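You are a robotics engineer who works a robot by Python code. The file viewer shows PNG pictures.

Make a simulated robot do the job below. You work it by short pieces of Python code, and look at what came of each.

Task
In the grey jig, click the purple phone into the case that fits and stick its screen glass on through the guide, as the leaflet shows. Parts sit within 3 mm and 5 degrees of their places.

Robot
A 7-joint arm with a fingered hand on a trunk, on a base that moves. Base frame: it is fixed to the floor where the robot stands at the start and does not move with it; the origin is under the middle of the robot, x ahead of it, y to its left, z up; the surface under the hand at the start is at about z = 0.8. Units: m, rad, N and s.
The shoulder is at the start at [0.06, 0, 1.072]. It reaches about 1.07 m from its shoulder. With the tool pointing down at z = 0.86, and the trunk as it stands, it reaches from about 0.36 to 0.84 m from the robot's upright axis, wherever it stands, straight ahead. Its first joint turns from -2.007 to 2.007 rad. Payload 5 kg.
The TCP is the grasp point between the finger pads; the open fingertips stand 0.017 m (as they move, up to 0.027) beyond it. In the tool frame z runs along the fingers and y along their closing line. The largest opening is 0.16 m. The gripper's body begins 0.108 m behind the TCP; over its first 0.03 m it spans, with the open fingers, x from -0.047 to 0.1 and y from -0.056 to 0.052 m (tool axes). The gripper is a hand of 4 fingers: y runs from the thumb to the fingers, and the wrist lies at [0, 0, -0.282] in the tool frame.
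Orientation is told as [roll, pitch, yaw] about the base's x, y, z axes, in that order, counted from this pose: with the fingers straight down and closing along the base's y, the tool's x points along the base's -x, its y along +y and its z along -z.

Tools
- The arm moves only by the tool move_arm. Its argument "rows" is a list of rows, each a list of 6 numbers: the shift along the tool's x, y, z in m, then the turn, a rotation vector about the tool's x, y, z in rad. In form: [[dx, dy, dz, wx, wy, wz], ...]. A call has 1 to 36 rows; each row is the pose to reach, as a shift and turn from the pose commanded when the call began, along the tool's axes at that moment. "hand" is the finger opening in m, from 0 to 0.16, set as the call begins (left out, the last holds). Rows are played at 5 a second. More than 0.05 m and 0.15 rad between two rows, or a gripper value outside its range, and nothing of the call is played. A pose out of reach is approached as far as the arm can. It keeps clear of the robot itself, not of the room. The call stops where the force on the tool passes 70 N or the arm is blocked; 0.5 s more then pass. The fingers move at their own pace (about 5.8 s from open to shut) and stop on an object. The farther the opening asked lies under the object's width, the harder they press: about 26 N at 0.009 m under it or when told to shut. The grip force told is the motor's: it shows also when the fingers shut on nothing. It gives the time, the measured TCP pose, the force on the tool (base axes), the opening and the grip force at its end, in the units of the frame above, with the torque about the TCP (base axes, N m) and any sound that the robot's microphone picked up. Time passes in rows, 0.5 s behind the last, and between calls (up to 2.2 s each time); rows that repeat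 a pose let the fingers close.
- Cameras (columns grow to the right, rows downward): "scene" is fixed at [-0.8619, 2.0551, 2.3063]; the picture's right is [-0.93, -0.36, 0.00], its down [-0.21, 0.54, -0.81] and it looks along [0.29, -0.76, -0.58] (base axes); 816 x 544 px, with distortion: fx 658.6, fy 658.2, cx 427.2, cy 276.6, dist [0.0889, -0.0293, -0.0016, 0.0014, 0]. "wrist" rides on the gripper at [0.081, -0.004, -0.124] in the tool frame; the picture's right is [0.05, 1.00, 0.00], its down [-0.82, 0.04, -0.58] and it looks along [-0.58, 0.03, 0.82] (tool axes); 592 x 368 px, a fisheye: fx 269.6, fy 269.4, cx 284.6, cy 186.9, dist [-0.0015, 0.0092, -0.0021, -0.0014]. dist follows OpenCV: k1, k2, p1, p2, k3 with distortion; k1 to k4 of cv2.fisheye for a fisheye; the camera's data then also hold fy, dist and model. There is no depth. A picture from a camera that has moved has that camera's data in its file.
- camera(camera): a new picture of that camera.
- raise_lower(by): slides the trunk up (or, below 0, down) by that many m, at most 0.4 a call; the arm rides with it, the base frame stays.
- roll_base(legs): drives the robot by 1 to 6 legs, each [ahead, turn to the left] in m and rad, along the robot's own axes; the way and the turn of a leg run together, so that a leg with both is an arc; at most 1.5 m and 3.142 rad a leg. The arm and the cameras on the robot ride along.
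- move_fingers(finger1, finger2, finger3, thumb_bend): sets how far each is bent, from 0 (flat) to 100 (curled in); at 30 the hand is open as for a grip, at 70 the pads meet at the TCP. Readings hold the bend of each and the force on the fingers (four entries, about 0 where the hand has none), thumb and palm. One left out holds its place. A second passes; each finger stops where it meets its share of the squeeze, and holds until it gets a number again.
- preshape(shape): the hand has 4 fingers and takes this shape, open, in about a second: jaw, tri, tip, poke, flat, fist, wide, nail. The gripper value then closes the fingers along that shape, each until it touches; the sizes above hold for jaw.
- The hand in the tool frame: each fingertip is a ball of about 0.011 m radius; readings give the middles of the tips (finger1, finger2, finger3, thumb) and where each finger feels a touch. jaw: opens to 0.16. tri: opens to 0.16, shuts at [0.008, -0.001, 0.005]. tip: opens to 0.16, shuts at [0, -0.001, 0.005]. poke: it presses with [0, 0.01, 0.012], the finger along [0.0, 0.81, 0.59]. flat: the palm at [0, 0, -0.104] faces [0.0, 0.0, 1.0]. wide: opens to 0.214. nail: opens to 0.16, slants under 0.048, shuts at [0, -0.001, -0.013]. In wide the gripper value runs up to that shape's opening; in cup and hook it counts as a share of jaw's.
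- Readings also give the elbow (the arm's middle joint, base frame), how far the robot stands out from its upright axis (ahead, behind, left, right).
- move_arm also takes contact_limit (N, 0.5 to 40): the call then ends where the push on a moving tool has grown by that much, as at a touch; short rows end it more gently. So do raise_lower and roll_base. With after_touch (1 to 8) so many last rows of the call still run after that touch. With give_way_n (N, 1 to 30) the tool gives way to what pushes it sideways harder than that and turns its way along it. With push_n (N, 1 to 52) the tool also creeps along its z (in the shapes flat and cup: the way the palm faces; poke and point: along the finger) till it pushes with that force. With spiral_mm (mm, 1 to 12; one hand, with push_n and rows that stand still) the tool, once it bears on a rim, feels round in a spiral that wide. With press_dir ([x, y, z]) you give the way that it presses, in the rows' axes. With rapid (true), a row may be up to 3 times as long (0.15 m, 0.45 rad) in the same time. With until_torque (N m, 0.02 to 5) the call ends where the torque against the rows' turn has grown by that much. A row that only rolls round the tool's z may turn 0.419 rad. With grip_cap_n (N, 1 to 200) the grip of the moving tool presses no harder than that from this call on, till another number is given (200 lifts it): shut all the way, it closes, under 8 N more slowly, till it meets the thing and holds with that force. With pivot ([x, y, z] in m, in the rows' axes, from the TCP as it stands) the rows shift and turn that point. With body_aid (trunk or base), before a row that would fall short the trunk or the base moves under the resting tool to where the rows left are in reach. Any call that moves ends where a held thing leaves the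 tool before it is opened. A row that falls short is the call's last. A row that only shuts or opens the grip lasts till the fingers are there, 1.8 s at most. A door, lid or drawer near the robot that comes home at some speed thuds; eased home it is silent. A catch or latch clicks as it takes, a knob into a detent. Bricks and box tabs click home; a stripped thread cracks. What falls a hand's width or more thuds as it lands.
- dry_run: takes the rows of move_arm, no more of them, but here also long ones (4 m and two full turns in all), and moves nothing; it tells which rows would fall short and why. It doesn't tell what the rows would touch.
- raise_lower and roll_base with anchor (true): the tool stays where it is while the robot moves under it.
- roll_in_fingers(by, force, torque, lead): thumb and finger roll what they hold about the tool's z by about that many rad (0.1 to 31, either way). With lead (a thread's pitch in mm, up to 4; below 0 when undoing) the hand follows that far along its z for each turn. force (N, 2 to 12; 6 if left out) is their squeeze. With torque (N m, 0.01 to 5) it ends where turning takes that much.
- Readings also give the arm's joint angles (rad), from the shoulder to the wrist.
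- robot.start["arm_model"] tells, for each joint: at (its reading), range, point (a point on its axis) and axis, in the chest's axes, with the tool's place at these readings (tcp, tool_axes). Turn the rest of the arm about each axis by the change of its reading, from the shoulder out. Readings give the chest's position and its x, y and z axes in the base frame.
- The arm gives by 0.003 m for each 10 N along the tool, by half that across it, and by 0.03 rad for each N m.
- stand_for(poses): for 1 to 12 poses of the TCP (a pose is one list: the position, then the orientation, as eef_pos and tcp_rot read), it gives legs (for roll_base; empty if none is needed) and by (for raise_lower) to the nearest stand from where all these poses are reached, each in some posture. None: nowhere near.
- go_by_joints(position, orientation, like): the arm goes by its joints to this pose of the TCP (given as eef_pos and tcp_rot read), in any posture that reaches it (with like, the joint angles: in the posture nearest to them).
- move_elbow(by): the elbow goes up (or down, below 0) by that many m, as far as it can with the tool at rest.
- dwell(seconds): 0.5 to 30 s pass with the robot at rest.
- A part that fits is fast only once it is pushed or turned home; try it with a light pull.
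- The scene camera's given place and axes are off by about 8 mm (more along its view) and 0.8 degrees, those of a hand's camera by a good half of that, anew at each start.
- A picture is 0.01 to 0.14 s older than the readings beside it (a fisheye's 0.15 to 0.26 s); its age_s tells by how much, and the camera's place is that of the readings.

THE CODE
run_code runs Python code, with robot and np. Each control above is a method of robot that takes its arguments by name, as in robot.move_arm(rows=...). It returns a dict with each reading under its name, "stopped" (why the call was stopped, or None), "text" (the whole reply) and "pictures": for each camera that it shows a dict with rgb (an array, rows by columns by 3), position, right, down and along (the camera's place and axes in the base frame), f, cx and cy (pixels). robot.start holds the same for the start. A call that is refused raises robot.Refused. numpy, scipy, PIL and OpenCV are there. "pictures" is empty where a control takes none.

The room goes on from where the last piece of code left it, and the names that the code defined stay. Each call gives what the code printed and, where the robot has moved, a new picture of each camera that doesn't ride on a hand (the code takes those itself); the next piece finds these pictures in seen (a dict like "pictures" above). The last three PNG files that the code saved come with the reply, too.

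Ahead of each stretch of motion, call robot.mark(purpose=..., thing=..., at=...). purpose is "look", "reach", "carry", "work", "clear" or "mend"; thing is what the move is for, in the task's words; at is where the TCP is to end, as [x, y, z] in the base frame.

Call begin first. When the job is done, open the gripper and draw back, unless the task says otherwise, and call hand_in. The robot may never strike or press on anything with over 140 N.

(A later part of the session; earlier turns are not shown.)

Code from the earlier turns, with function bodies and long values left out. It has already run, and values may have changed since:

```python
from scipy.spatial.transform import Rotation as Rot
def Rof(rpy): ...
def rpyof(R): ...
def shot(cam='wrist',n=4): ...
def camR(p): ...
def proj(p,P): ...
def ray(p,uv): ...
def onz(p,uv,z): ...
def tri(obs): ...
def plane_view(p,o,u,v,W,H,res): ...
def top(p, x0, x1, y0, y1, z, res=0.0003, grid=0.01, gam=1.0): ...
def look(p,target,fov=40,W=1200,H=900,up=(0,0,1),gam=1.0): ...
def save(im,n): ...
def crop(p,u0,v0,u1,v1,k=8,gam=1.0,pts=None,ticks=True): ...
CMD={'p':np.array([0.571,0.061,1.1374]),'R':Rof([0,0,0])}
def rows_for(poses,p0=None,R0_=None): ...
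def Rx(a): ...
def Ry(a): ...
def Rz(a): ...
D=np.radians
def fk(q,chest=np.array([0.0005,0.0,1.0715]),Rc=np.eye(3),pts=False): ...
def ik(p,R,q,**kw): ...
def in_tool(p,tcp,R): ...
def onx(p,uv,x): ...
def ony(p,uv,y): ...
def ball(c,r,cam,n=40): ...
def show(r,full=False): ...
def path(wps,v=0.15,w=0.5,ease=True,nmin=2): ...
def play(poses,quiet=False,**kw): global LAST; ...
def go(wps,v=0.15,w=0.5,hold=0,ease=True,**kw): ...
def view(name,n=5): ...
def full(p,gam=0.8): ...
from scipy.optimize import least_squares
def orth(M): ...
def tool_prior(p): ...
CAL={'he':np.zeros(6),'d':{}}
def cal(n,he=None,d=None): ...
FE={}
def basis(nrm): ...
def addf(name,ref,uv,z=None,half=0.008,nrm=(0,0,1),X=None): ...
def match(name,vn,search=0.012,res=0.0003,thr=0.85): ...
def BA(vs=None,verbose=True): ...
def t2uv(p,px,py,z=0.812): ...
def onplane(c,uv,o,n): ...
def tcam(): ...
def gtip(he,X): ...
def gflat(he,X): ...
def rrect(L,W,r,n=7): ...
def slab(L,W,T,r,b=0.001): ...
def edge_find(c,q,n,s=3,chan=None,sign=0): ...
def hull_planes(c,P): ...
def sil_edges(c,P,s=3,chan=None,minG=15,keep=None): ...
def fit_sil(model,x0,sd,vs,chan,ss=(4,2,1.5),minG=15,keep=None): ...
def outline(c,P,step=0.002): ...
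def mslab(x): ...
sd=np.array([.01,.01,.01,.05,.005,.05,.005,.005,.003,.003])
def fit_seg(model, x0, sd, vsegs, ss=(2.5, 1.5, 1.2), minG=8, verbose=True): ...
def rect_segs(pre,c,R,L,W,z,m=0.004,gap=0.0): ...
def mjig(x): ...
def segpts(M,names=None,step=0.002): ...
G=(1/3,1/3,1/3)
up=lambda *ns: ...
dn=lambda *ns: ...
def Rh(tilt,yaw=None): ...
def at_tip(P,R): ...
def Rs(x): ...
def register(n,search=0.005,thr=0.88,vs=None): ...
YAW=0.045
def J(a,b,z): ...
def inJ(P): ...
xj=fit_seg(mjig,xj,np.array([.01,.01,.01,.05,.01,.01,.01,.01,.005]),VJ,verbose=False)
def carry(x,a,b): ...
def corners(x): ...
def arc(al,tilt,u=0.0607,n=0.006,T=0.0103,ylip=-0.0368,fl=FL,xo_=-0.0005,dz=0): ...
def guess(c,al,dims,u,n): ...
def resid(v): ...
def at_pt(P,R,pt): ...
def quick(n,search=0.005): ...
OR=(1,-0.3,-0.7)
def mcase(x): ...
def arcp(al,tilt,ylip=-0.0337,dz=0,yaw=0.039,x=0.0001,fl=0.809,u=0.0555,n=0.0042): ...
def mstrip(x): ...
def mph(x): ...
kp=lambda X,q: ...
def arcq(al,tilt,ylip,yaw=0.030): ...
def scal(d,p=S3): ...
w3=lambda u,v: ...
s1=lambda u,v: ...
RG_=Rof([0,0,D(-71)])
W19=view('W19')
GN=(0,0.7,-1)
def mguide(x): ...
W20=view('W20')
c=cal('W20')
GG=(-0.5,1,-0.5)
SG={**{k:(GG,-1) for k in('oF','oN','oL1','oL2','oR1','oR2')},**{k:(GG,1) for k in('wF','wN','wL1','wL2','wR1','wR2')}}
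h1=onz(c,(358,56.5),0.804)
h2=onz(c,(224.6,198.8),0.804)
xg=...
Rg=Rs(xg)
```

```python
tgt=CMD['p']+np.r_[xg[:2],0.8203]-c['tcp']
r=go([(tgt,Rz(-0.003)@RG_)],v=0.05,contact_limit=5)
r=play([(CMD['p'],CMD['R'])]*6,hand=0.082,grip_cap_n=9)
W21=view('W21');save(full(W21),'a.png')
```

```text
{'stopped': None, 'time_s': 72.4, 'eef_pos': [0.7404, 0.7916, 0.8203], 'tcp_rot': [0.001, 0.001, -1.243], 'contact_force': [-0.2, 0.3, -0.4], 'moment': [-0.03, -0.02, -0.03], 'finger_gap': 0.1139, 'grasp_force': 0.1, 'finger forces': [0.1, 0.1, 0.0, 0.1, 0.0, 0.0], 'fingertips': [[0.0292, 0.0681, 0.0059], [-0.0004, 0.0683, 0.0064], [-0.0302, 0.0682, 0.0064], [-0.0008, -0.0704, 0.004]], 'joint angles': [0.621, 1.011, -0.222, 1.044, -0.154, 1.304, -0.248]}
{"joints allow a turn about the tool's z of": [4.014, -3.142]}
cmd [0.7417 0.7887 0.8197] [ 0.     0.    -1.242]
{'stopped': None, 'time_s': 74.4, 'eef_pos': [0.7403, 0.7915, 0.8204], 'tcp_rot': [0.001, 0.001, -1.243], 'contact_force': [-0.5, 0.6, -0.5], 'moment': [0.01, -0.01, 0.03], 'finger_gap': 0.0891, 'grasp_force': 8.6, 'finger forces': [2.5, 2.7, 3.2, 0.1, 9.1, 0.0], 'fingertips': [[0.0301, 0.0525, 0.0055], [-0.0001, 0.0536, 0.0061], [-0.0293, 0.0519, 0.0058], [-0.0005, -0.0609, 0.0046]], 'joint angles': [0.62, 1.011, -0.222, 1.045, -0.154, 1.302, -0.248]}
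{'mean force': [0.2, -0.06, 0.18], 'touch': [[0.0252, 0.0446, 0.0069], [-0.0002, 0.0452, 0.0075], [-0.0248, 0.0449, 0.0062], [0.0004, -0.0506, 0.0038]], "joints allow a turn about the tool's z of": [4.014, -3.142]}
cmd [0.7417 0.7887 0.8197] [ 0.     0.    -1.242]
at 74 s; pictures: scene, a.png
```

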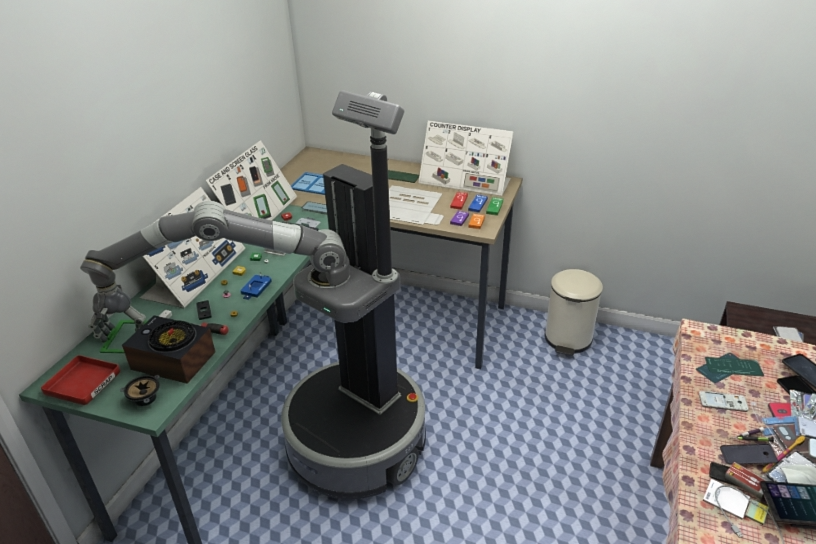

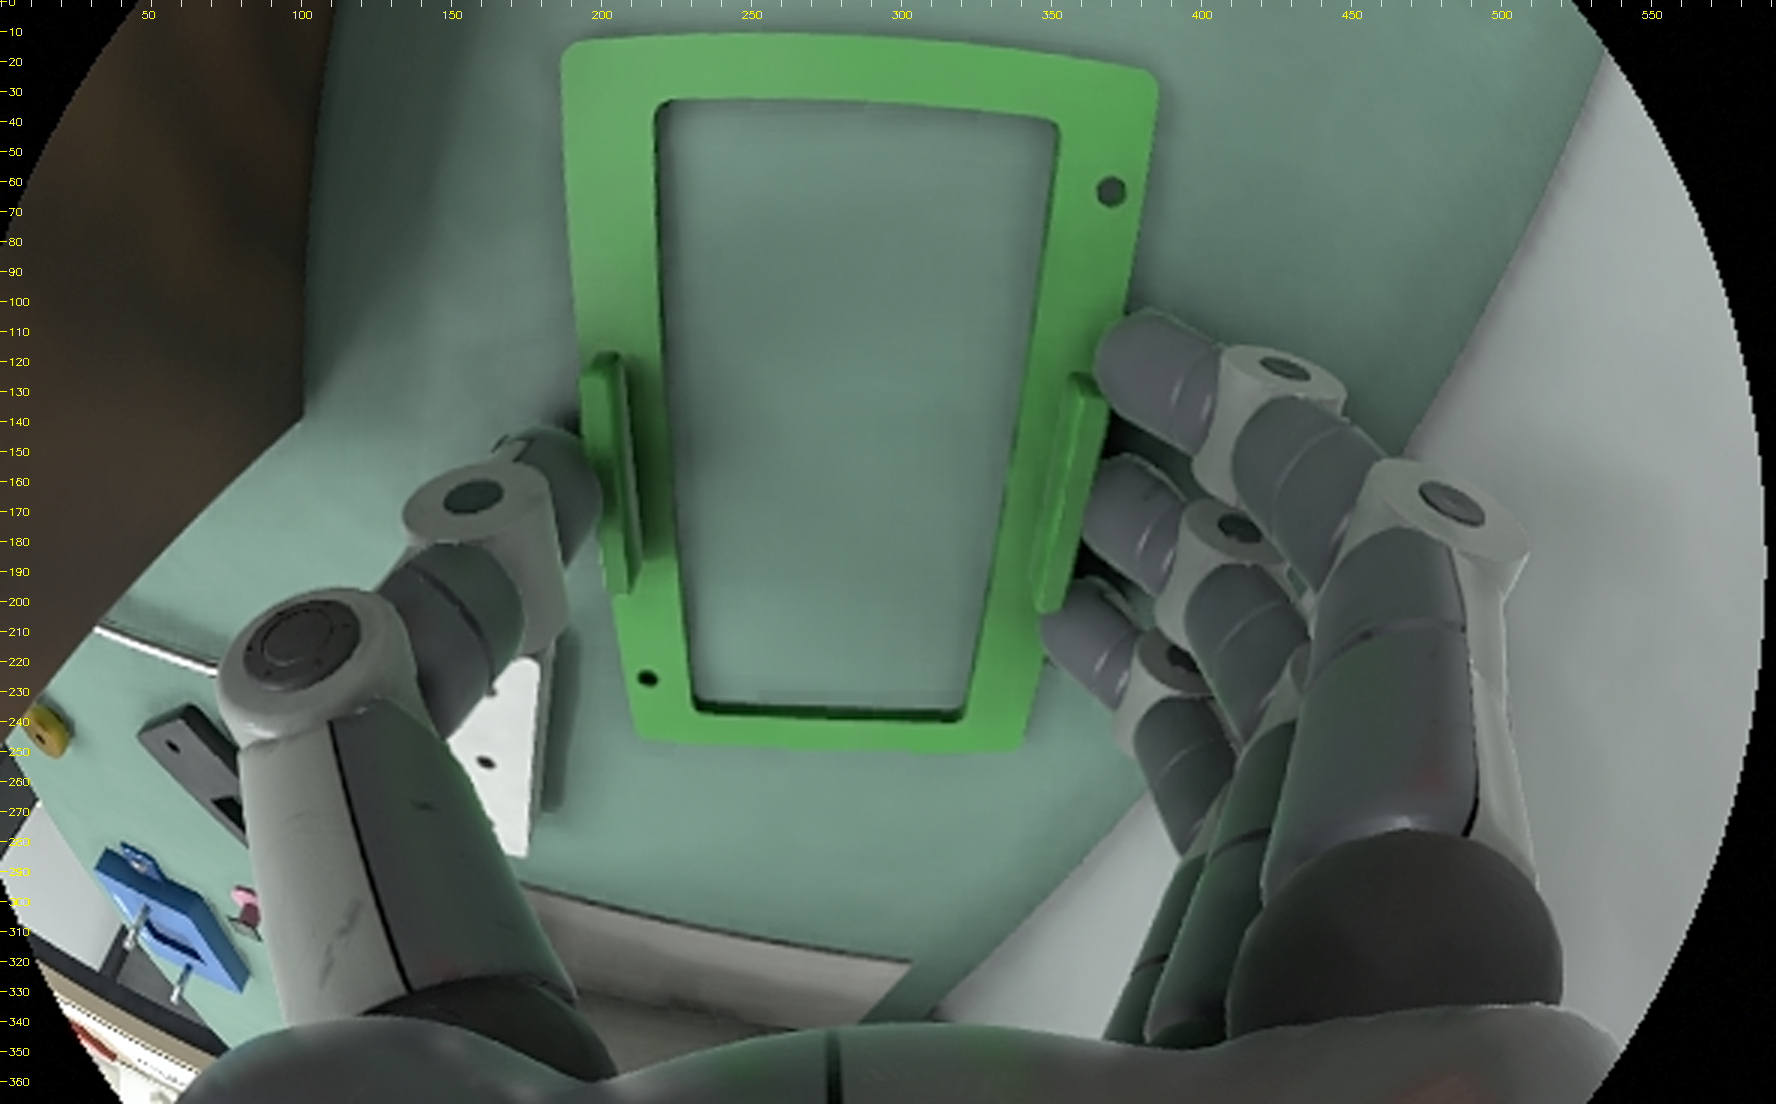

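```python
c=cal('W21');Wt=in_tool(c,c['tcp'],c['R'])
for x in(0.012,0.015):
    print(x,[(n,np.round(onx(Wt,w3(*u),x)[1:],4).tolist()) for n,u in[('pip',(302,636)),('pipout',(217,670)),('dip',(473,496)),('dipout',(402,515)),('pip0',(342,632)),('dip0',(365,492)),('dipout0',(300,517))]])
print([(n,np.round(onx(Wt,w3(*u),0.041)[1:],4).tolist()) for n,u in[('pip',(1452,503)),('pipout',(1529,545)),('dip',(1285,368)),('dipout',(1346,390))]])
TE=(-1,0.2,0.8)
xt=fit_sil(mslab,[0.540,0.081,0.843,np.pi/2,0,0.045,0.15,0.075,0.0102,0.0105],np.r_[sd[:6],.002,.0005,.0005,.001],['W1','W5','W6','W8','W17','W7'],TE,ss=(6,4,2,1.5),minG=6);print(np.round(xt,4));corners(xt)
print('teal top lip',inJ(xt[:3]+Rs(xt)@np.array([0,xt[7]/2,xt[8]/2])))
xg1=fit_seg(mguide,xg+np.r_[-0.003,-0.001,[0]*8],np.array([.005,.005,.003,.02,.02,.05,1e-5,1e-5,1e-5,1e-5]),{'W21':SG},ss=(5,3,2))
print('guide in tool',c['R'].T@(xg1[:3]-c['tcp']),np.round(c['R'].T@Rs(xg1),4))
save(crop(cal('W7'),90,10,520,130,k=4,gam=0.7,pts=outline(cal('W7'),mslab(xt))),'a.png')
S4=shot('scene',3);save(crop(S4,70,260,170,370,k=11,gam=0.7),'b.png')
```

```text
0.012 [('pip', [-0.0757, -0.0555]), ('pipout', [-0.0865, -0.064]), ('dip', [-0.063, -0.0185]), ('dipout', [-0.0738, -0.0248]), ('pip0', [-0.0695, -0.0539]), ('dip0', [-0.0853, -0.0179]), ('dipout0', [-0.0948, -0.0263])]
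0.015 [('pip', [-0.0725, -0.0586]), ('pipout', [-0.0827, -0.0668]), ('dip', [-0.0604, -0.0233]), ('dipout', [-0.0707, -0.0294]), ('pip0', [-0.0665, -0.0571]), ('dip0', [-0.0816, -0.0227]), ('dipout0', [-0.0906, -0.0308])]
[('pip', [0.0719, -0.0554]), ('pipout', [0.0798, -0.0638]), ('dip', [0.0664, -0.0157]), ('dipout', [0.0751, -0.0216])]
n [107, 181, 259, 191, 79, 237] rms 0.23 sd [0.04 0.02 0.19 0.41 0.87 0.16 0.27 0.38 0.02 0.3 ]
[ 0.5407  0.0789  0.8403  1.5164 -0.0048  0.0502  0.1497  0.0736  0.0104  0.0065]
botback [0.0103 0.0895 0.8032]
botlip [0.0104 0.0791 0.8038]
topback [0.0099 0.0935 0.8767]
botF [0.0851 0.0899 0.8036]
botN [-0.0645  0.0891  0.8029]
topF [0.0848 0.0939 0.8771]
topN [-0.0649  0.0931  0.8764]
teal top lip [0.00998177 0.08307298 0.87729436]
[('W21', 'oF', 37, 0.12), ('W21', 'oN', 59, -0.03), ('W21', 'oL1', 24, 0.11), ('W21', 'oL2', 11, 0.04), ('W21', 'oR1', 24, -0.1), ('W21', 'oR2', 14, -0.06), ('W21', 'wF', 24, -0.06), ('W21', 'wN', 37, 0.05), ('W21', 'wL1', 18, -0.41), ('W21', 'wL2', 10, -0.32), ('W21', 'wR1', 18, 0.12), ('W21', 'wR2', 10, 0.06)]
[ 0.7386  0.7897  0.8043  0.0039  0.0003 -1.2415  0.1657  0.102   0.143   0.0687] sd [0.03 0.02 0.04 1.9  0.62 0.35 0.01 0.01 0.01 0.01]
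guide in tool [-0.00051389 -0.002367    0.01588578] [[-1.      0.0017  0.0003]
 [ 0.0017  1.     -0.0027]
 [-0.0003 -0.0027 -1.    ]]
at 74 s; pictures: a.png, b.png
```

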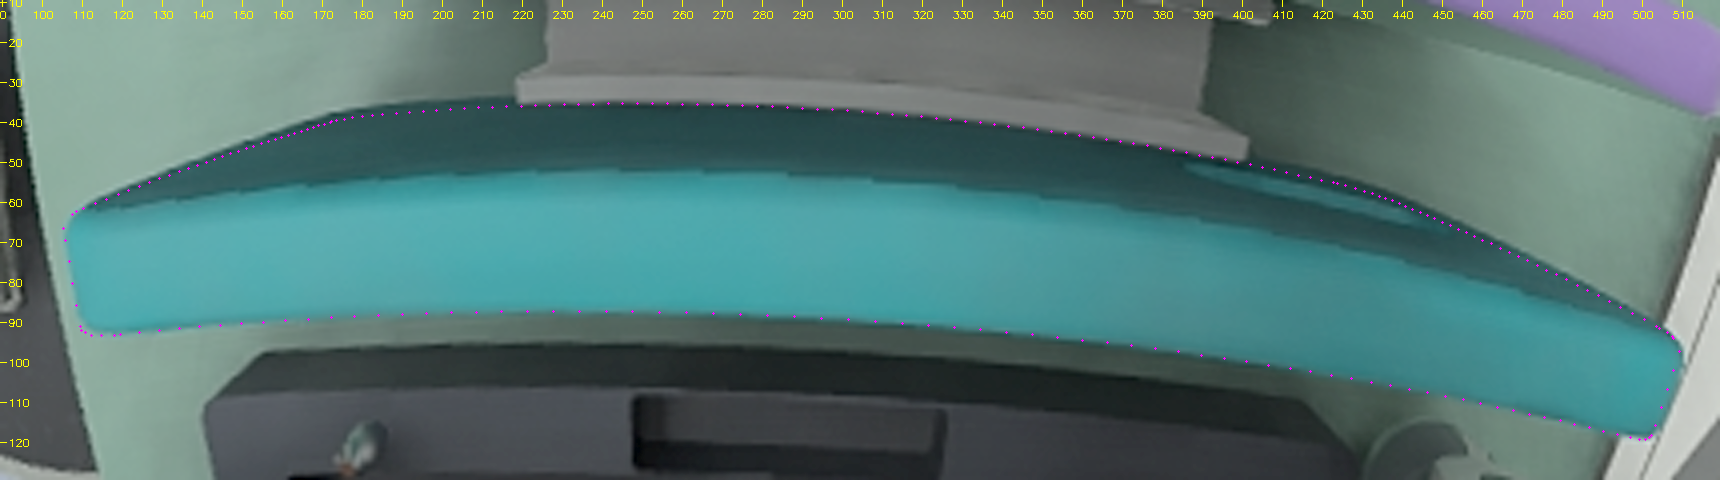

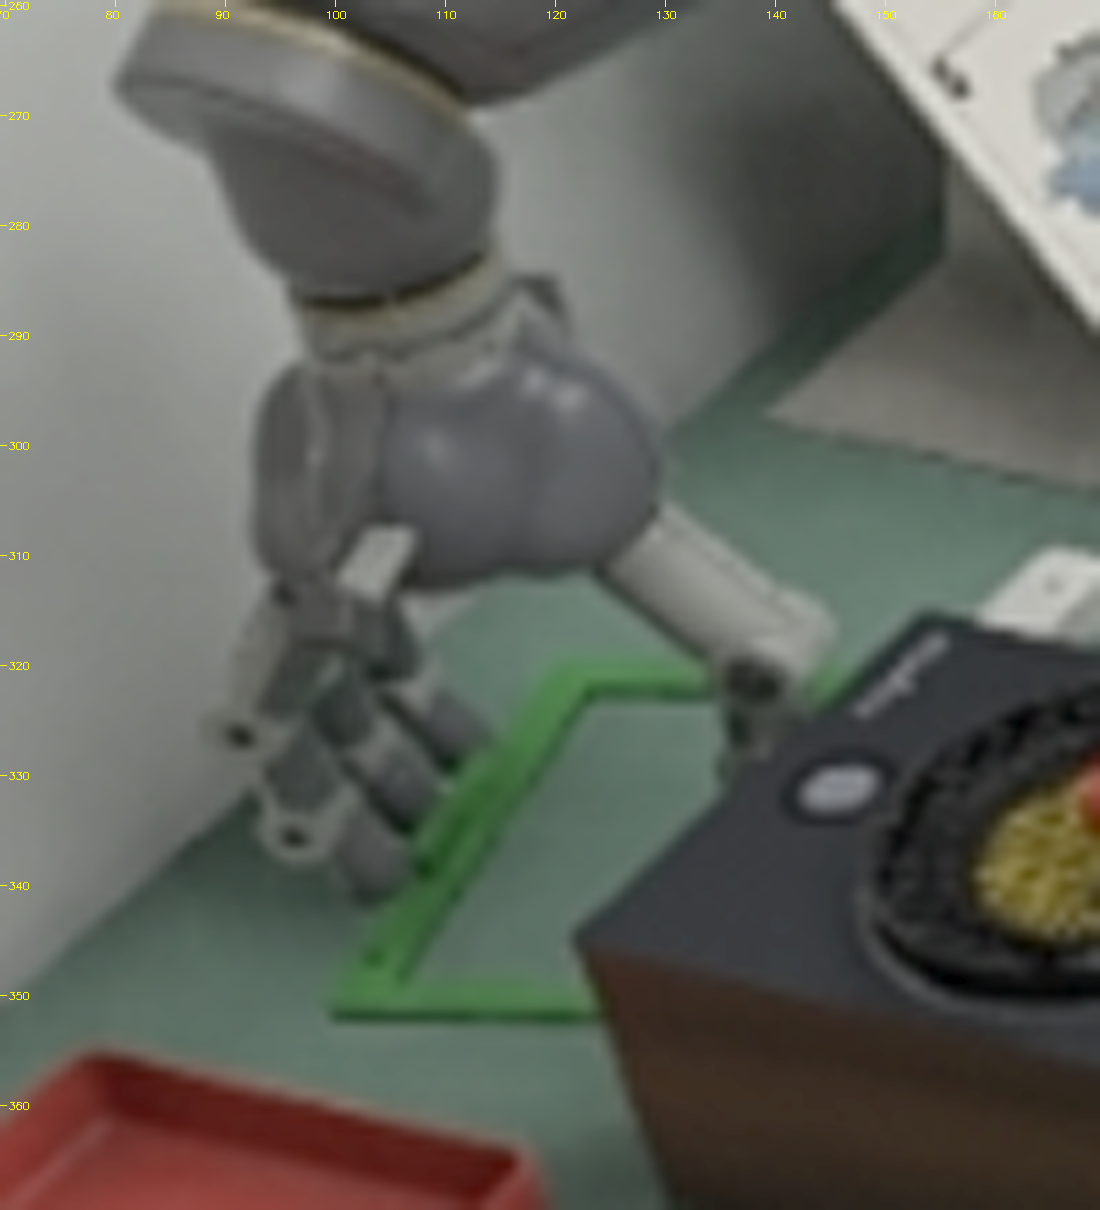

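```python
robot.mark(purpose='carry',thing='guide',at=[0.534,-0.010,0.839])
p0=CMD['p']
r=go([(p0+[-0.002,0,0.06],CMD['R']),([0.715,0.775,0.965],Rof([0,0,D(-75)])),([0.62,0.705,1.0],Rof([0,0,D(-87)])),([0.49,0.615,1.0],Rof([0,0,D(-102)]))],v=0.16,w=0.4)
W22=view('W22',2);save(full(W22),'a.png')
if not r['stopped'] and r['finger forces'][4]>4:
    r=robot.roll_base(legs=[[0,-1.30]]);LAST=r;print(r['text'])
    CMD['p']=np.array(r['eef_pos']);CMD['R']=Rof(r['tcp_rot'])
    W23=view('W23');W23['loaded']=True;save(full(W23),'b.png')
```

```text
{'stopped': None, 'time_s': 78.1, 'eef_pos': [0.4907, 0.6176, 1.001], 'tcp_rot': [0.004, 0.004, -1.783], 'contact_force': [-0.8, 0.8, -0.4], 'moment': [0.02, -0.01, -0.01], 'finger_gap': 0.0891, 'grasp_force': 9.3, 'finger forces': [2.6, 2.8, 3.2, 0.0, 9.0, 0.0], 'fingertips': [[0.0301, 0.0525, 0.0055], [-0.0001, 0.0536, 0.0061], [-0.0293, 0.0519, 0.0058], [-0.0005, -0.0609, 0.0046]], 'joint angles': [0.37, 0.045, -0.417, 2.086, -0.304, 1.185, 0.367]}
{'touch': [[0.0253, 0.0446, 0.0065], [0.0002, 0.0443, 0.0073], [-0.0246, 0.0453, 0.006], [-0.0005, -0.0512, 0.0041]], "joints allow a turn about the tool's z of": [2.618, -3.316]}
cmd [0.49  0.615 1.   ] [ 0.    0.   -1.78]
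time_s: 81.7
eef_pos: [0.4671, 0.0789, 1.0]
tcp_rot: [0.001, 0.001, -3.05]
contact_force: [-0.3, 0.0, -0.4]
moment: [0.02, 0.01, -0.03]
finger_gap: 0.0891
grasp_force: 8.9
shape: jaw
bend: [49.0, 48.0, 49.0, 46.0]
finger forces: [2.6, 2.8, 3.2, 0.0, 9.1, 0.0]
fingertips: [[0.0301, 0.0525, 0.0055], [-0.0001, 0.0536, 0.0061], [-0.0293, 0.0519, 0.0058], [-0.0005, -0.0609, 0.0046]]
touch: [[0.0242, 0.0456, 0.0063], [-0.0001, 0.0453, 0.0071], [-0.0252, 0.0447, 0.0068], [0.0003, -0.0511, 0.0045]]
joint angles: [0.37, 0.047, -0.417, 2.086, -0.302, 1.187, 0.363]
elbow: [0.2174, 0.3307, 1.4537]
trunk travel left (down, up): [-0.681, 0.309]
robot x, y, heading: [0.1136, 0.3634, 0.012]
stands out: [0.459, 0.302, 0.345, 0.379]
chest position: [0.1127, 0.3617, 1.0715]
chest axes: [[0.9999, 0.0105, -0.0001], [-0.0105, 0.9999, -0.0001], [0.0001, 0.0001, 1.0]]
at 82 s; pictures: scene, a.png, b.png
```

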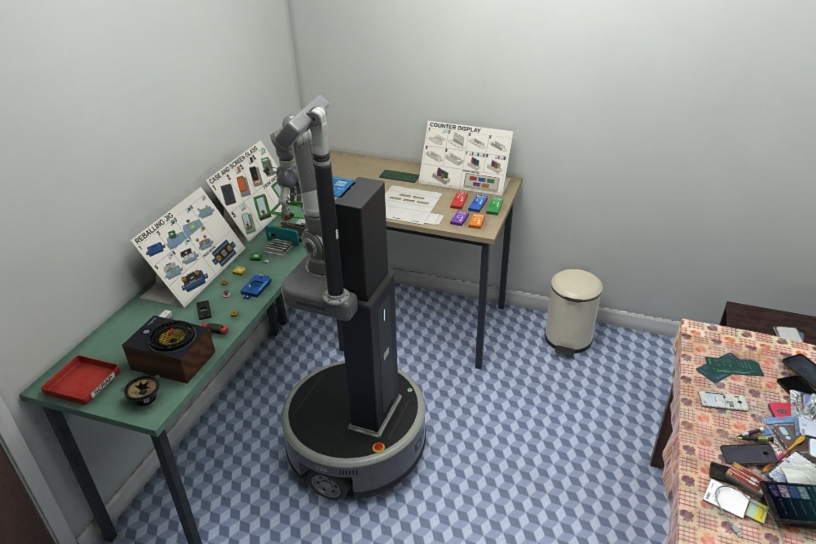

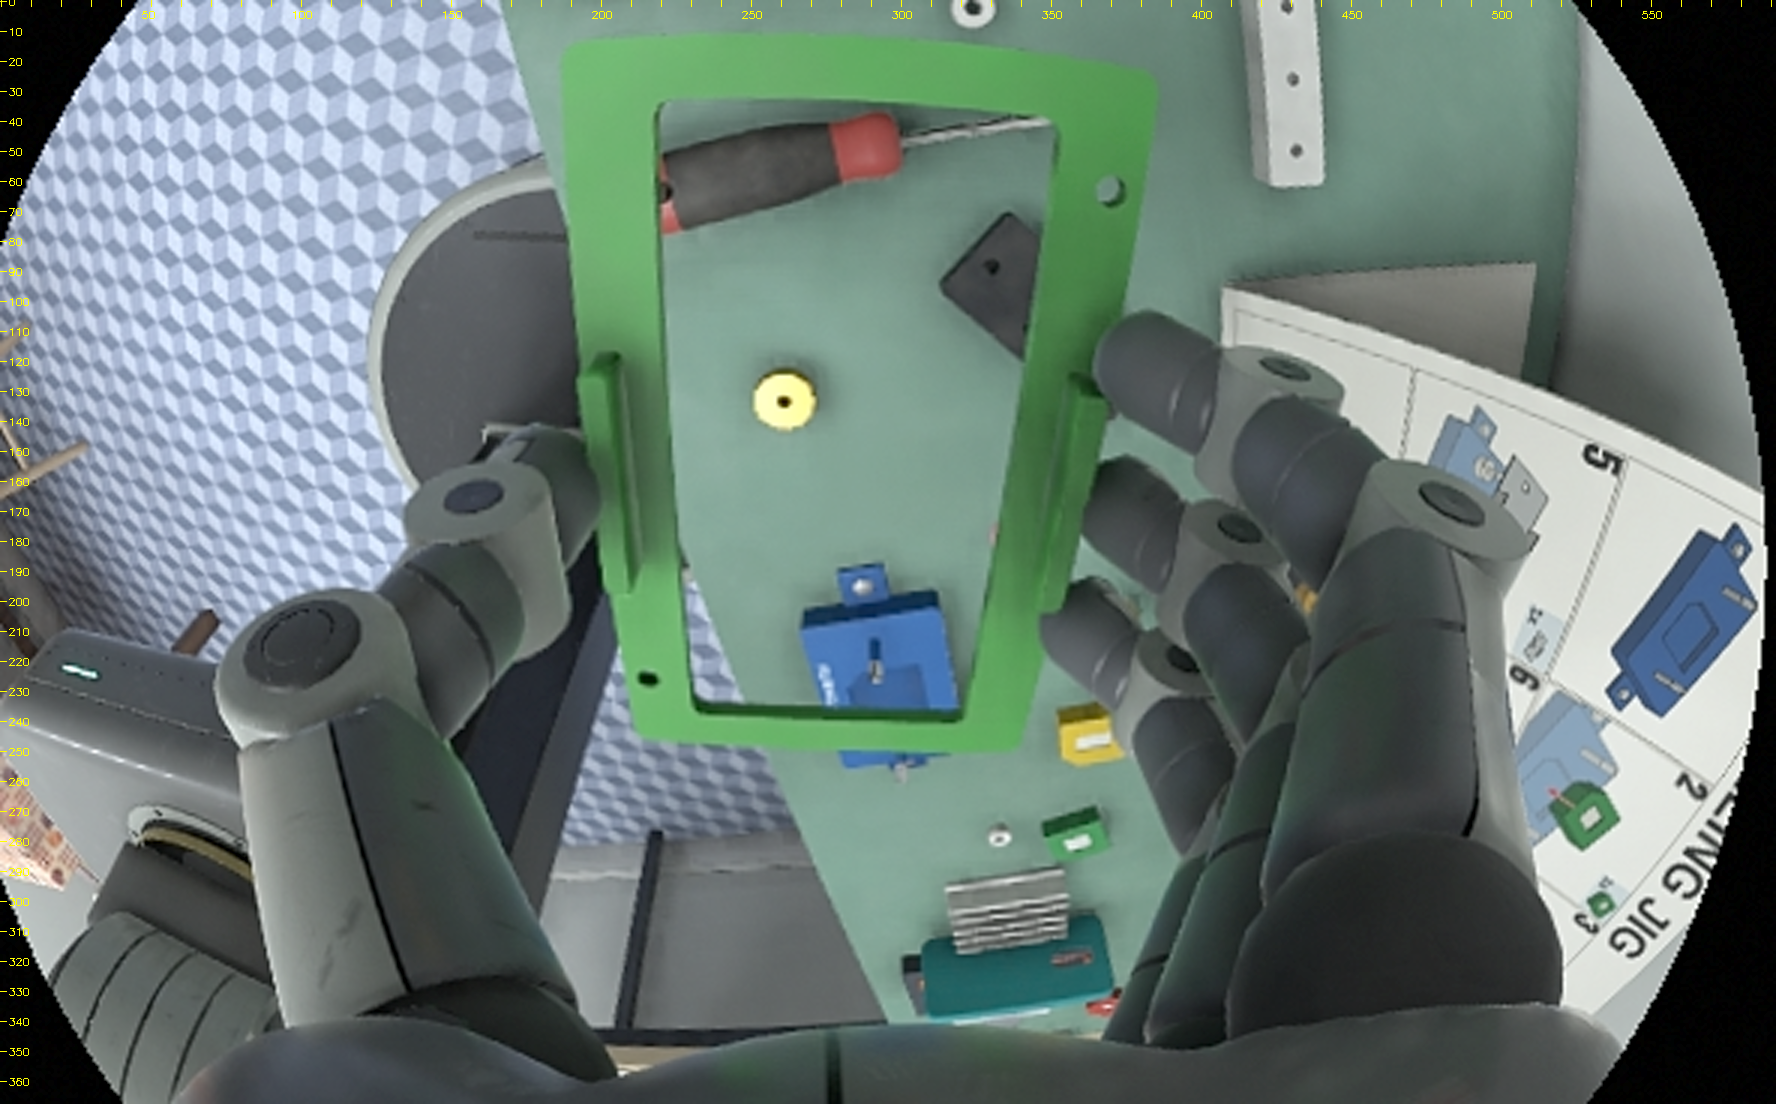

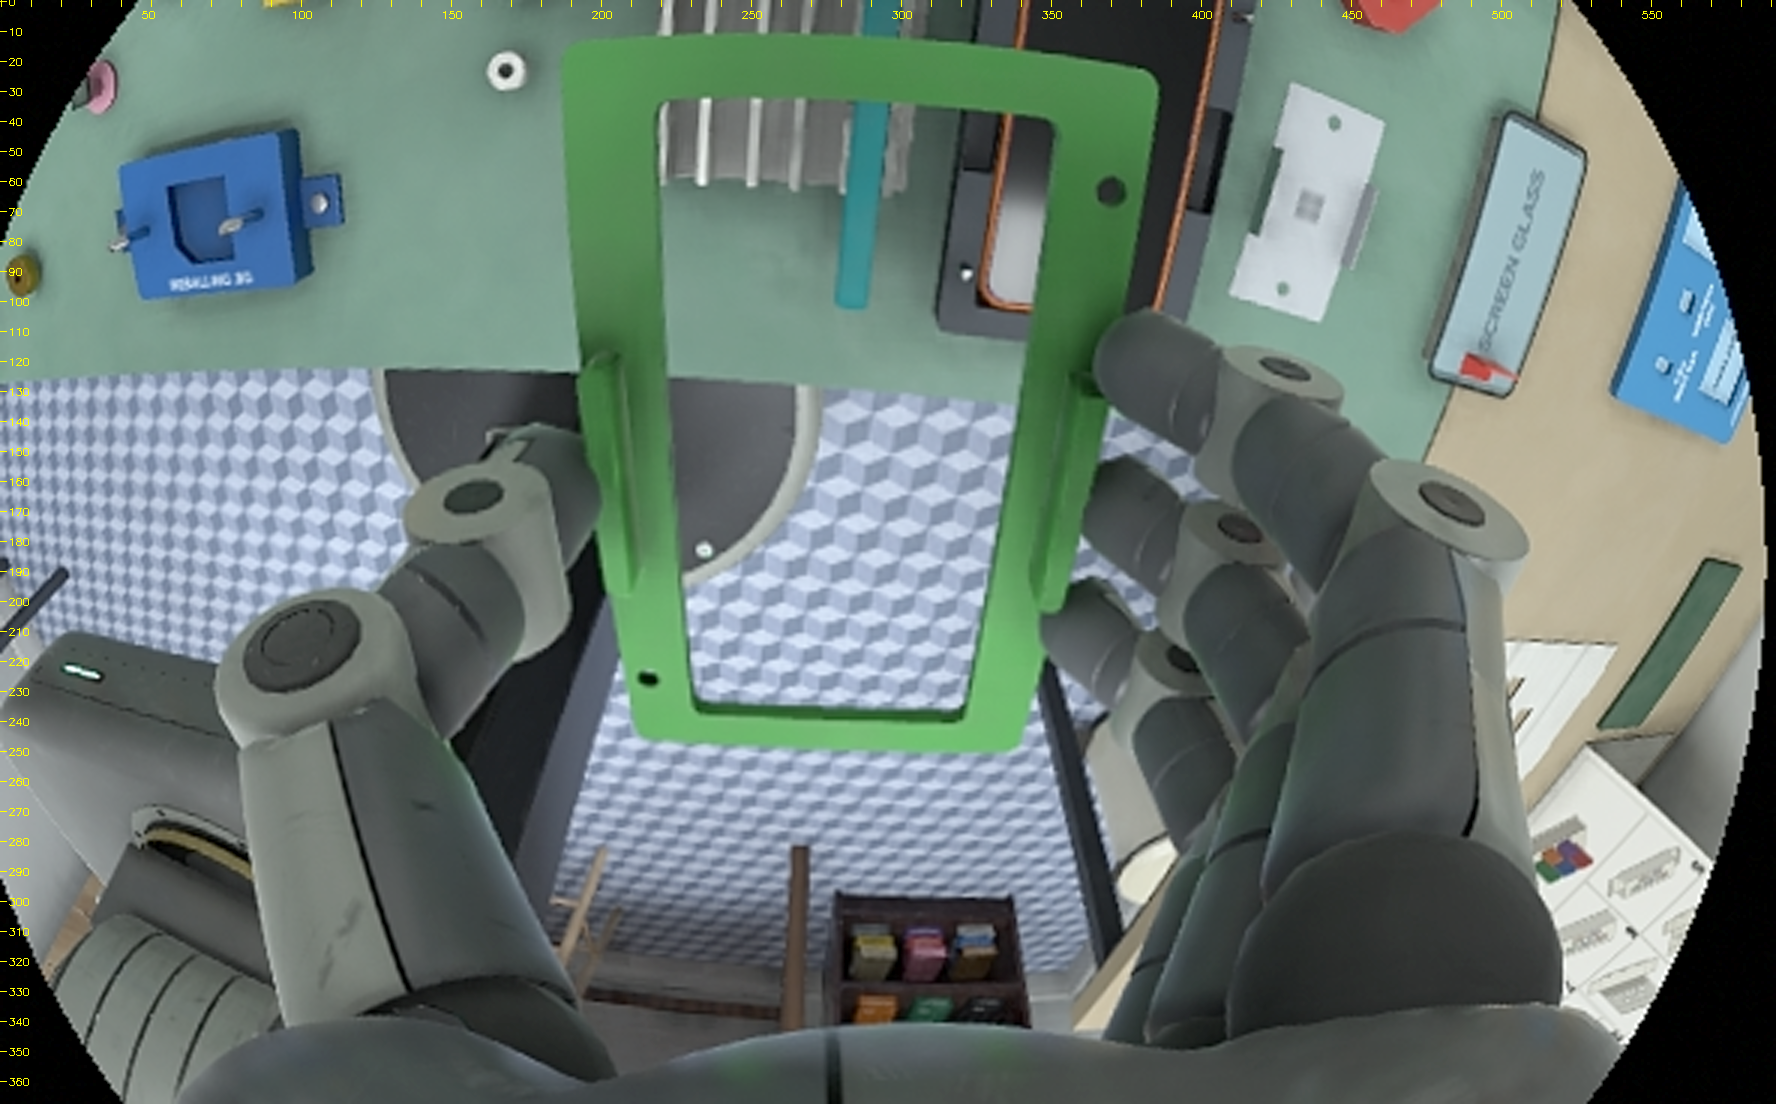

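```python
def quick(n,search=0.008,sp_=0.002,sr=0.002):
    for it in range(2):
        for k in FE:
            if FE[k]['ref']!=n and k!='L13': match(k,n,search if it==0 else 0.003,thr=0.9)
        ks=[k for k in FE if n in FE[k]['obs'] and len(FE[k]['obs'])>=4];X=np.array([FE[k]['X'] for k in ks]);O=np.array([FE[k]['obs'][n] for k in ks])
        def res(d):
            e=((proj(cal(n,None,d),X)-O)/0.2).ravel() if ks else np.zeros(0)
            return np.r_[d[:2]/sp_,d[2]/0.0007,d[3:5]/0.0015,d[5]/sr,np.sign(e)*np.sqrt(4*np.log1p(e*e/4))]
        s=least_squares(res,CAL['d'].get(n,np.zeros(6)),x_scale=0.001);CAL['d'][n]=s.x
    c=cal(n)
    print(n,ks,'d',np.round(s.x*1e3,1),'cost',round(s.cost,1),'tcp-cmd',np.round((c['tcp']-c['cmd']['p'])*1e3,1),np.round(Rot.from_matrix(c['R']@c['cmd']['R'].T).as_rotvec()*1e3,1));return c
c21=cal('W21');GT=c21['R'].T@(xg1[:3]-c21['tcp']);GR_=c21['R'].T@Rs(xg1)
c=quick('W23');CMD['p']=c['tcp'].copy();CMD['R']=c['R'].copy()
def guide_at(z,roll=2.5,dx=0,dy=0,yaw=0.0455):
    Rg=Rz(yaw)@Rx(D(roll))@Rz(np.pi);R=Rg@GR_.T;return J(dx,dy,z)-R@GT,R
r=go([guide_at(0.93,1.5,-0.015,0.012),guide_at(0.88),guide_at(0.845)],v=0.12)
W24=view('W24');W24['loaded']=True;c=quick('W24');save(full(W24,0.7),'a.png')
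```

```text
W23 ['washer', 'st1', 'st2', 'stc', 'stA', 'stB', 'stC', 'stD'] d [ 0.2 -0.9 -0.1  0.3  0.3 -1.8] cost 2.1 tcp-cmd [ 0.8 -0.8 -0.3] [-1.1 -1.4 -1. ]
{'stopped': None, 'time_s': 84.3, 'eef_pos': [0.5356, -0.0098, 0.8595], 'tcp_rot': [-0.047, 0.002, -3.094], 'contact_force': [-1.0, -0.4, -0.7], 'moment': [0.01, 0.0, -0.01], 'finger_gap': 0.0891, 'grasp_force': 9.4, 'finger forces': [2.7, 2.9, 3.4, 0.1, 9.0, 0.1], 'fingertips': [[0.0301, 0.0525, 0.0055], [-0.0001, 0.0536, 0.0061], [-0.0293, 0.0519, 0.0058], [-0.0005, -0.0609, 0.0046]], 'joint angles': [0.527, 0.543, -0.375, 1.838, 0.028, 0.995, 0.213]}
{'touch': [[0.0249, 0.0453, 0.0058], [0.0004, 0.0448, 0.0068], [-0.0246, 0.0446, 0.0063], [-0.0003, -0.0508, 0.0041]], "joints allow a turn about the tool's z of": [4.363, -4.014]}
cmd [ 0.5351 -0.0108  0.8608] [-0.046  0.    -3.098]
W24 ['washer', 'green', 'red', 'st1', 'stA', 'stC'] d [ 0.8 -0.8  1.7  1.2 -0.1 -0.8] cost 8.6 tcp-cmd [ 1.8  0.7 -0.3] [ 2.4 -1.1  2.9]
at 84 s; pictures: scene, a.png
```

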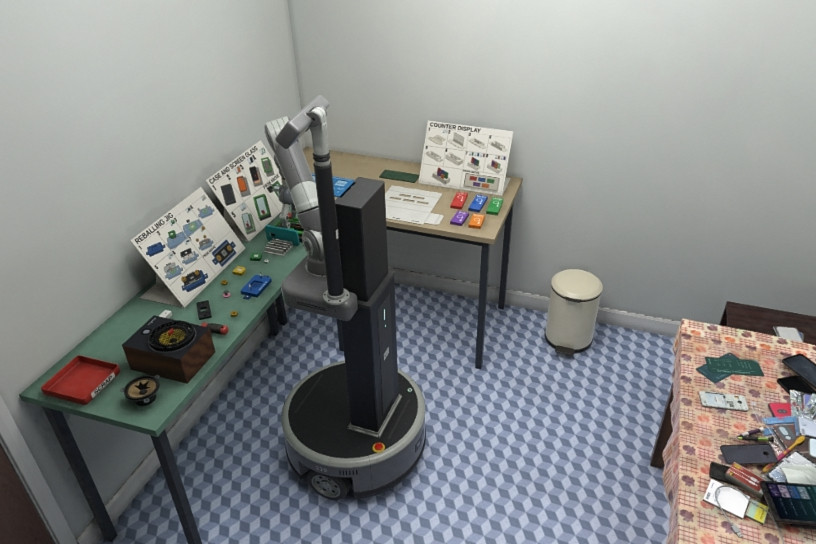

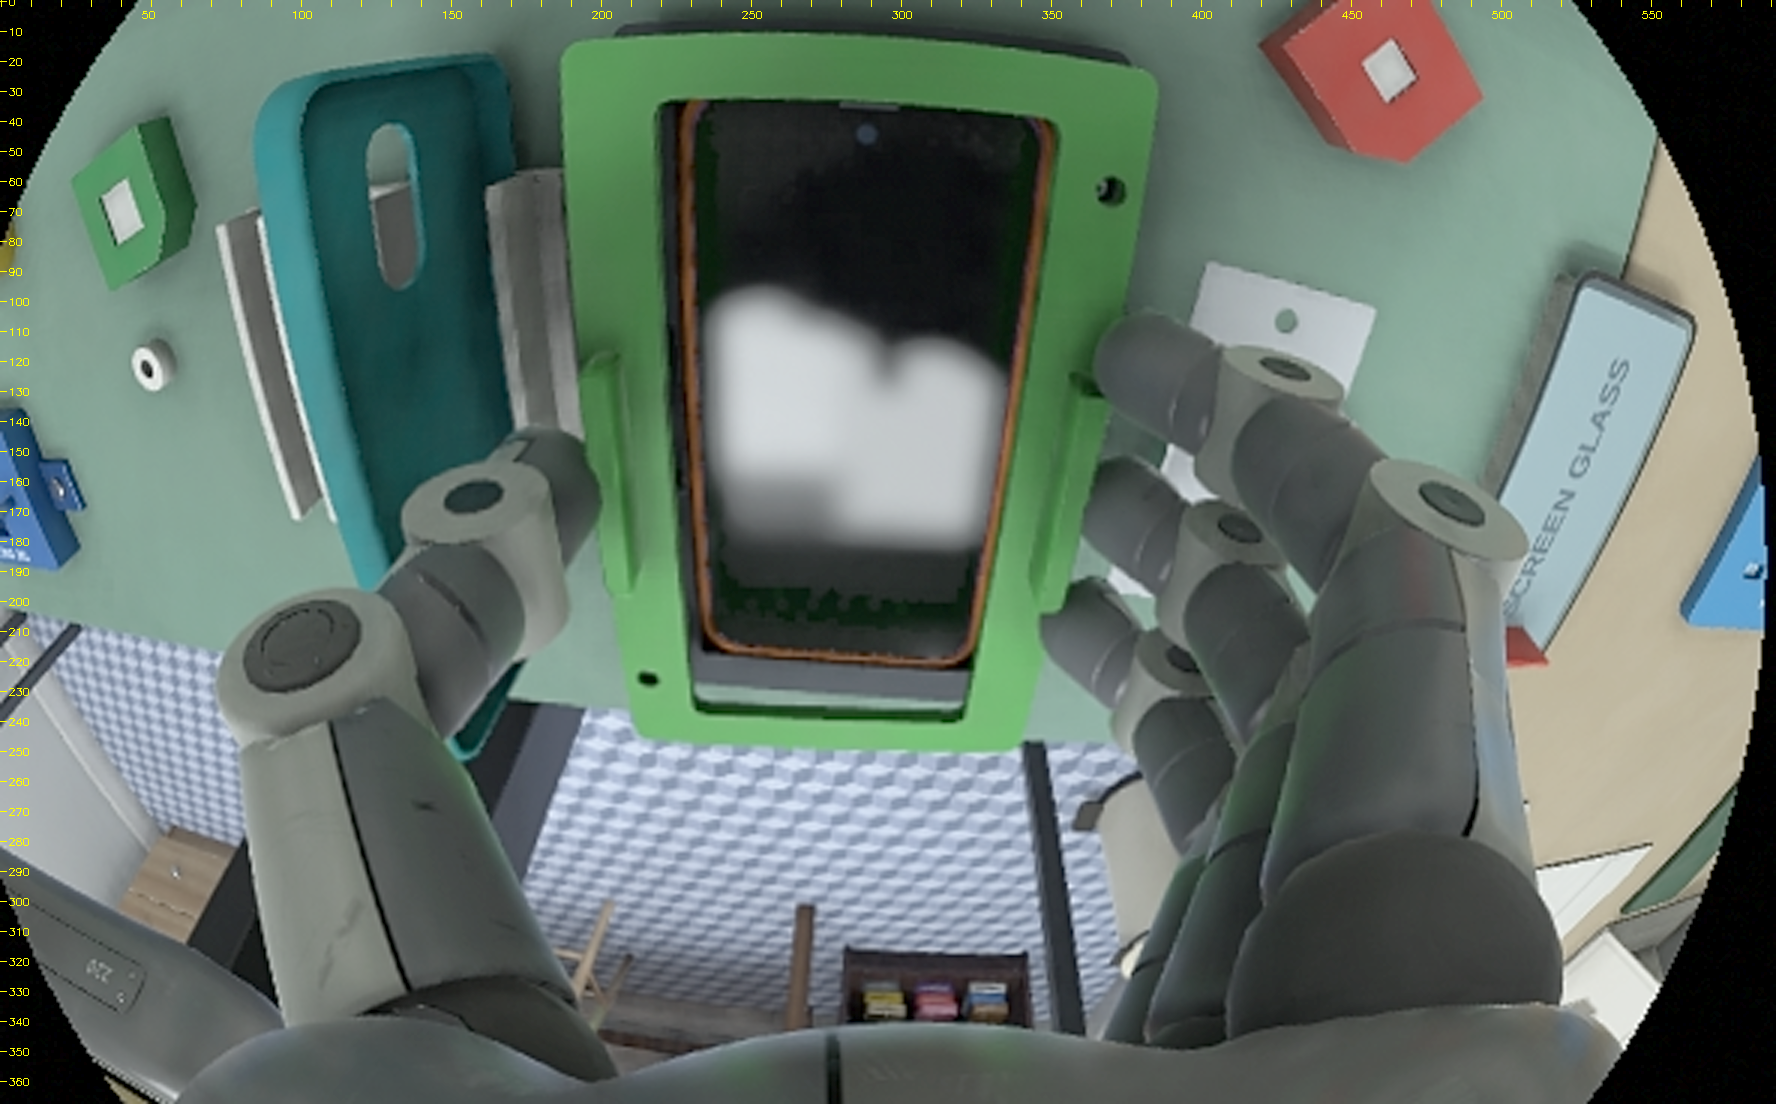

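```python
def mjc(x):
    R=Rz(x[3]);M={**rect_segs('c',x[:3],R,0.150,x[4],0.0003,m=0.014),**rect_segs('o',x[:3],R,0.1765,0.104,0,m=0.022)};return M
VS={**{k:(OR,-1) for k in('cL1','cL2','cR1','cR2','cN')},'oF':(G,1),'oN':(G,1)}
xq=fit_seg(mjc,np.r_[xj[:4],0.0755],np.array([.004,.004,.002,.02,.001]),{'W24':VS},ss=(3,2,1.5));print('jig seen',inJ(xq[:3]))
def gpose(c): return np.r_[c['tcp']+c['R']@GT,Rot.from_matrix(c['R']@GR_).as_euler('xyz'),xg[6:]]
xg2=fit_seg(mguide,gpose(c),np.array([.002,.002,.002,.02,.02,.02,1e-5,1e-5,1e-5,1e-5]),{'W24':SG},ss=(2,1.5),verbose=False);print('guide',inJ(xg2[:3]),xg2[5]+np.pi,'pred',inJ(gpose(c)[:3]))
pins=[xq[:3]+Rz(xq[3])@np.array([0.06*s,-0.045*s,z]) for s in(1,-1) for z in(0,0.0105)]
print('pin tip seen',inJ(onz(c,(367.5,62.5),0.8277)))
save(np.hstack([crop(c,180,0,400,255,k=4,gam=0.6,pts=segpts(mjc(xq),VS)+pins),crop(c,345,37,395,88,k=20,gam=0.5,pts=pins)]),'a.png')
```

```text
[('W24', 'cL1', 22, 0.1), ('W24', 'cL2', 29, -0.08), ('W24', 'cR1', 22, 0.14), ('W24', 'cR2', 29, -0.08), ('W24', 'cN', 18, -0.09), ('W24', 'oF', 8, -0.05), ('W24', 'oN', 22, 0.08)]
[ 0.5347 -0.0079  0.8169  0.0485  0.0762] sd [0.07 0.02 0.1  0.69 0.06]
jig seen [ 0.00029066 -0.00011554  0.81692743]
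[ 0.5362 -0.0071  0.8447 -0.0502  0.0009 -3.093   0.1657  0.102   0.143   0.0687] sd [0.02 0.04 0.05 1.87 0.63 0.38 0.01 0.01 0.01 0.01]
guide [0.00181266 0.00054087 0.84468035] 0.048588462590586357 pred [0.00181546 0.00064975 0.84475006]
pin tip seen [ 0.0603538  -0.04666232  0.8277    ]
at 84 s; pictures: a.png
```

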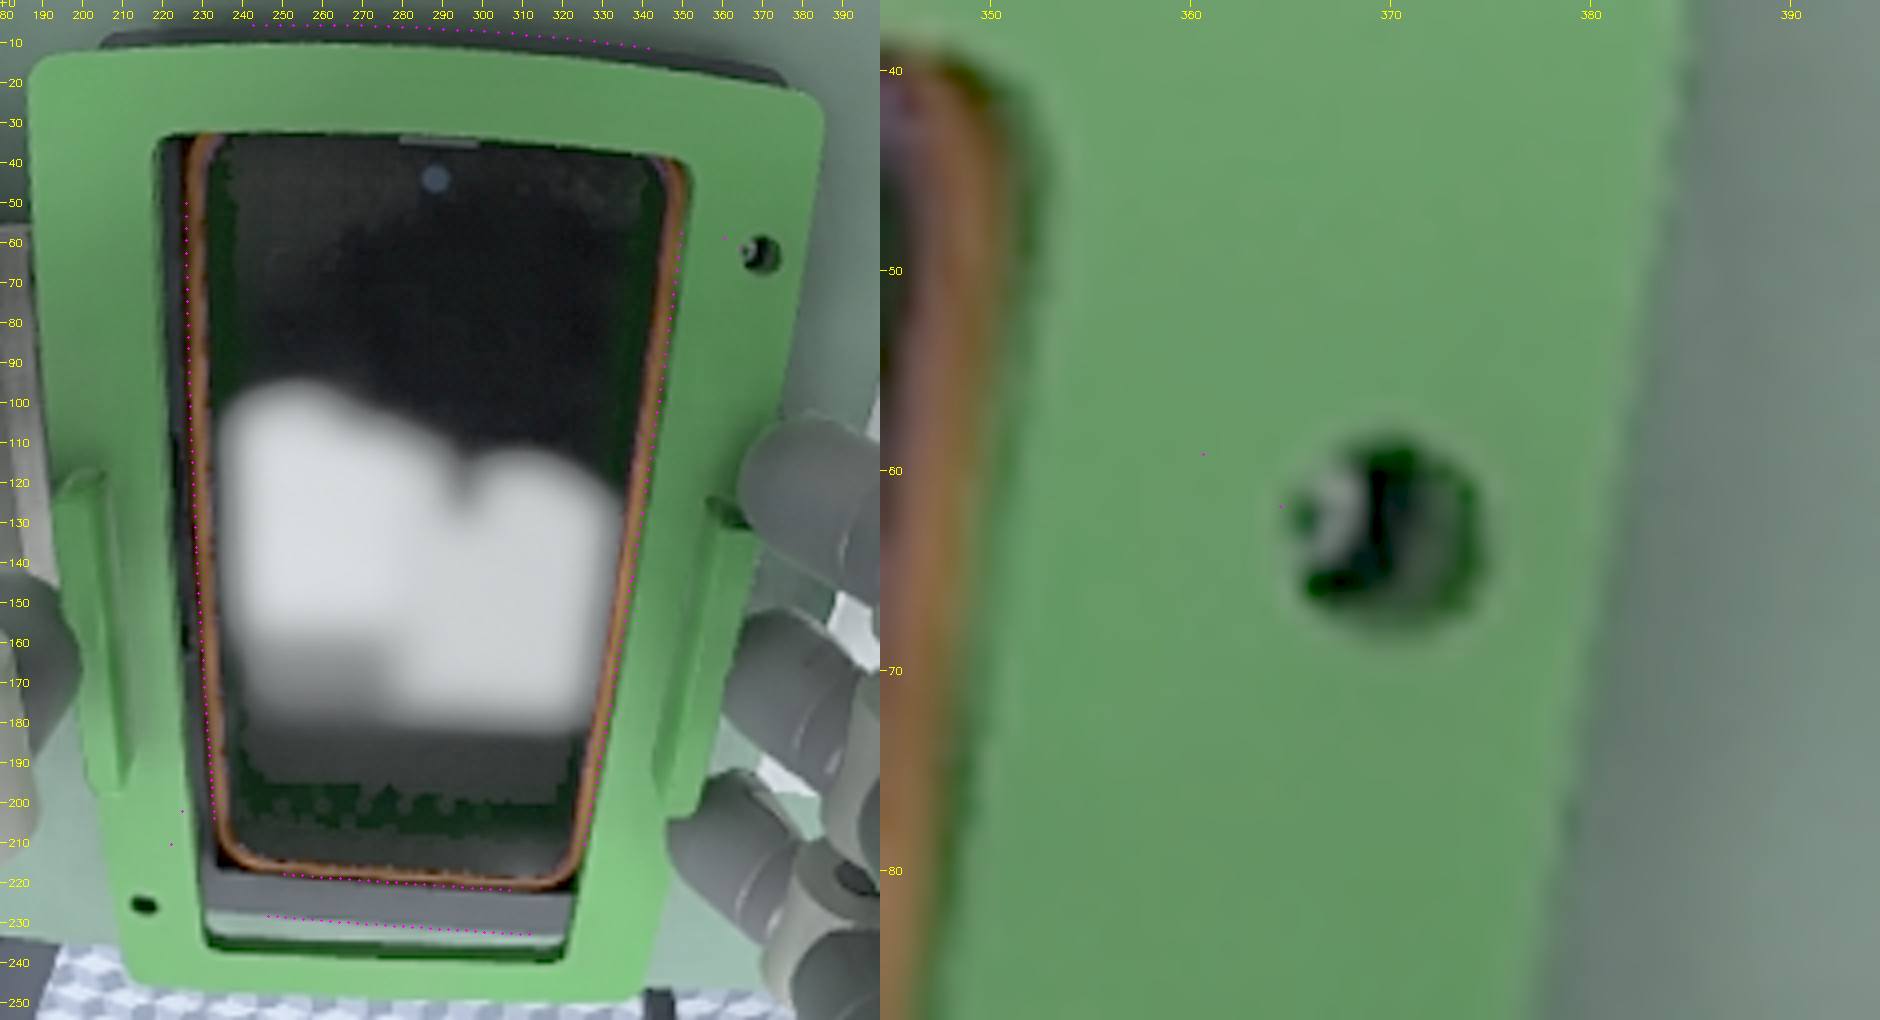

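```python
p0=CMD['p']+Rz(YAW)@np.array([-0.0013,-0.0009,0]);R_=CMD['R']
r=go([(p0+[0,0,-0.005],R_),(p0+[0,0,-0.0197],R_)],v=0.011,contact_limit=3.5)
W25=view('W25');W25['loaded']=True;c=quick('W25');print(inJ(gpose(c)[:3]))
save(full(W25,0.7),'a.png')
```

```text
{'stopped': None, 'time_s': 87.1, 'eef_pos': [0.5345, -0.0105, 0.842], 'tcp_rot': [-0.045, 0.001, -3.095], 'contact_force': [0.5, 0.1, 0.0], 'moment': [0.01, -0.01, -0.05], 'finger_gap': 0.0891, 'grasp_force': 8.7, 'finger forces': [2.9, 2.9, 3.5, 0.2, 9.1, 0.0], 'fingertips': [[0.0301, 0.0525, 0.0055], [-0.0001, 0.0536, 0.0061], [-0.0293, 0.0519, 0.0058], [-0.0005, -0.0609, 0.0046]], 'joint angles': [0.539, 0.569, -0.365, 1.847, 0.056, 0.953, 0.209]}
{'touch': [[0.0249, 0.0445, 0.0073], [0.0, 0.045, 0.007], [-0.0251, 0.0451, 0.0063], [-0.0005, -0.0508, 0.0037]], "joints allow a turn about the tool's z of": [4.363, -4.014]}
cmd [ 0.5338 -0.0118  0.8411] [-0.046  0.    -3.098]
W25 ['washer', 'green', 'red', 'st1', 'stA', 'stC', 'jigd'] d [ 0.5  0.2  0.3  0.8 -0.1 -1.3] cost 13.6 tcp-cmd [1.  1.5 0.9] [-0.1 -1.8  2.1]
[-0.00018244  0.00055873  0.82620813]
at 87 s; pictures: scene, a.png
```

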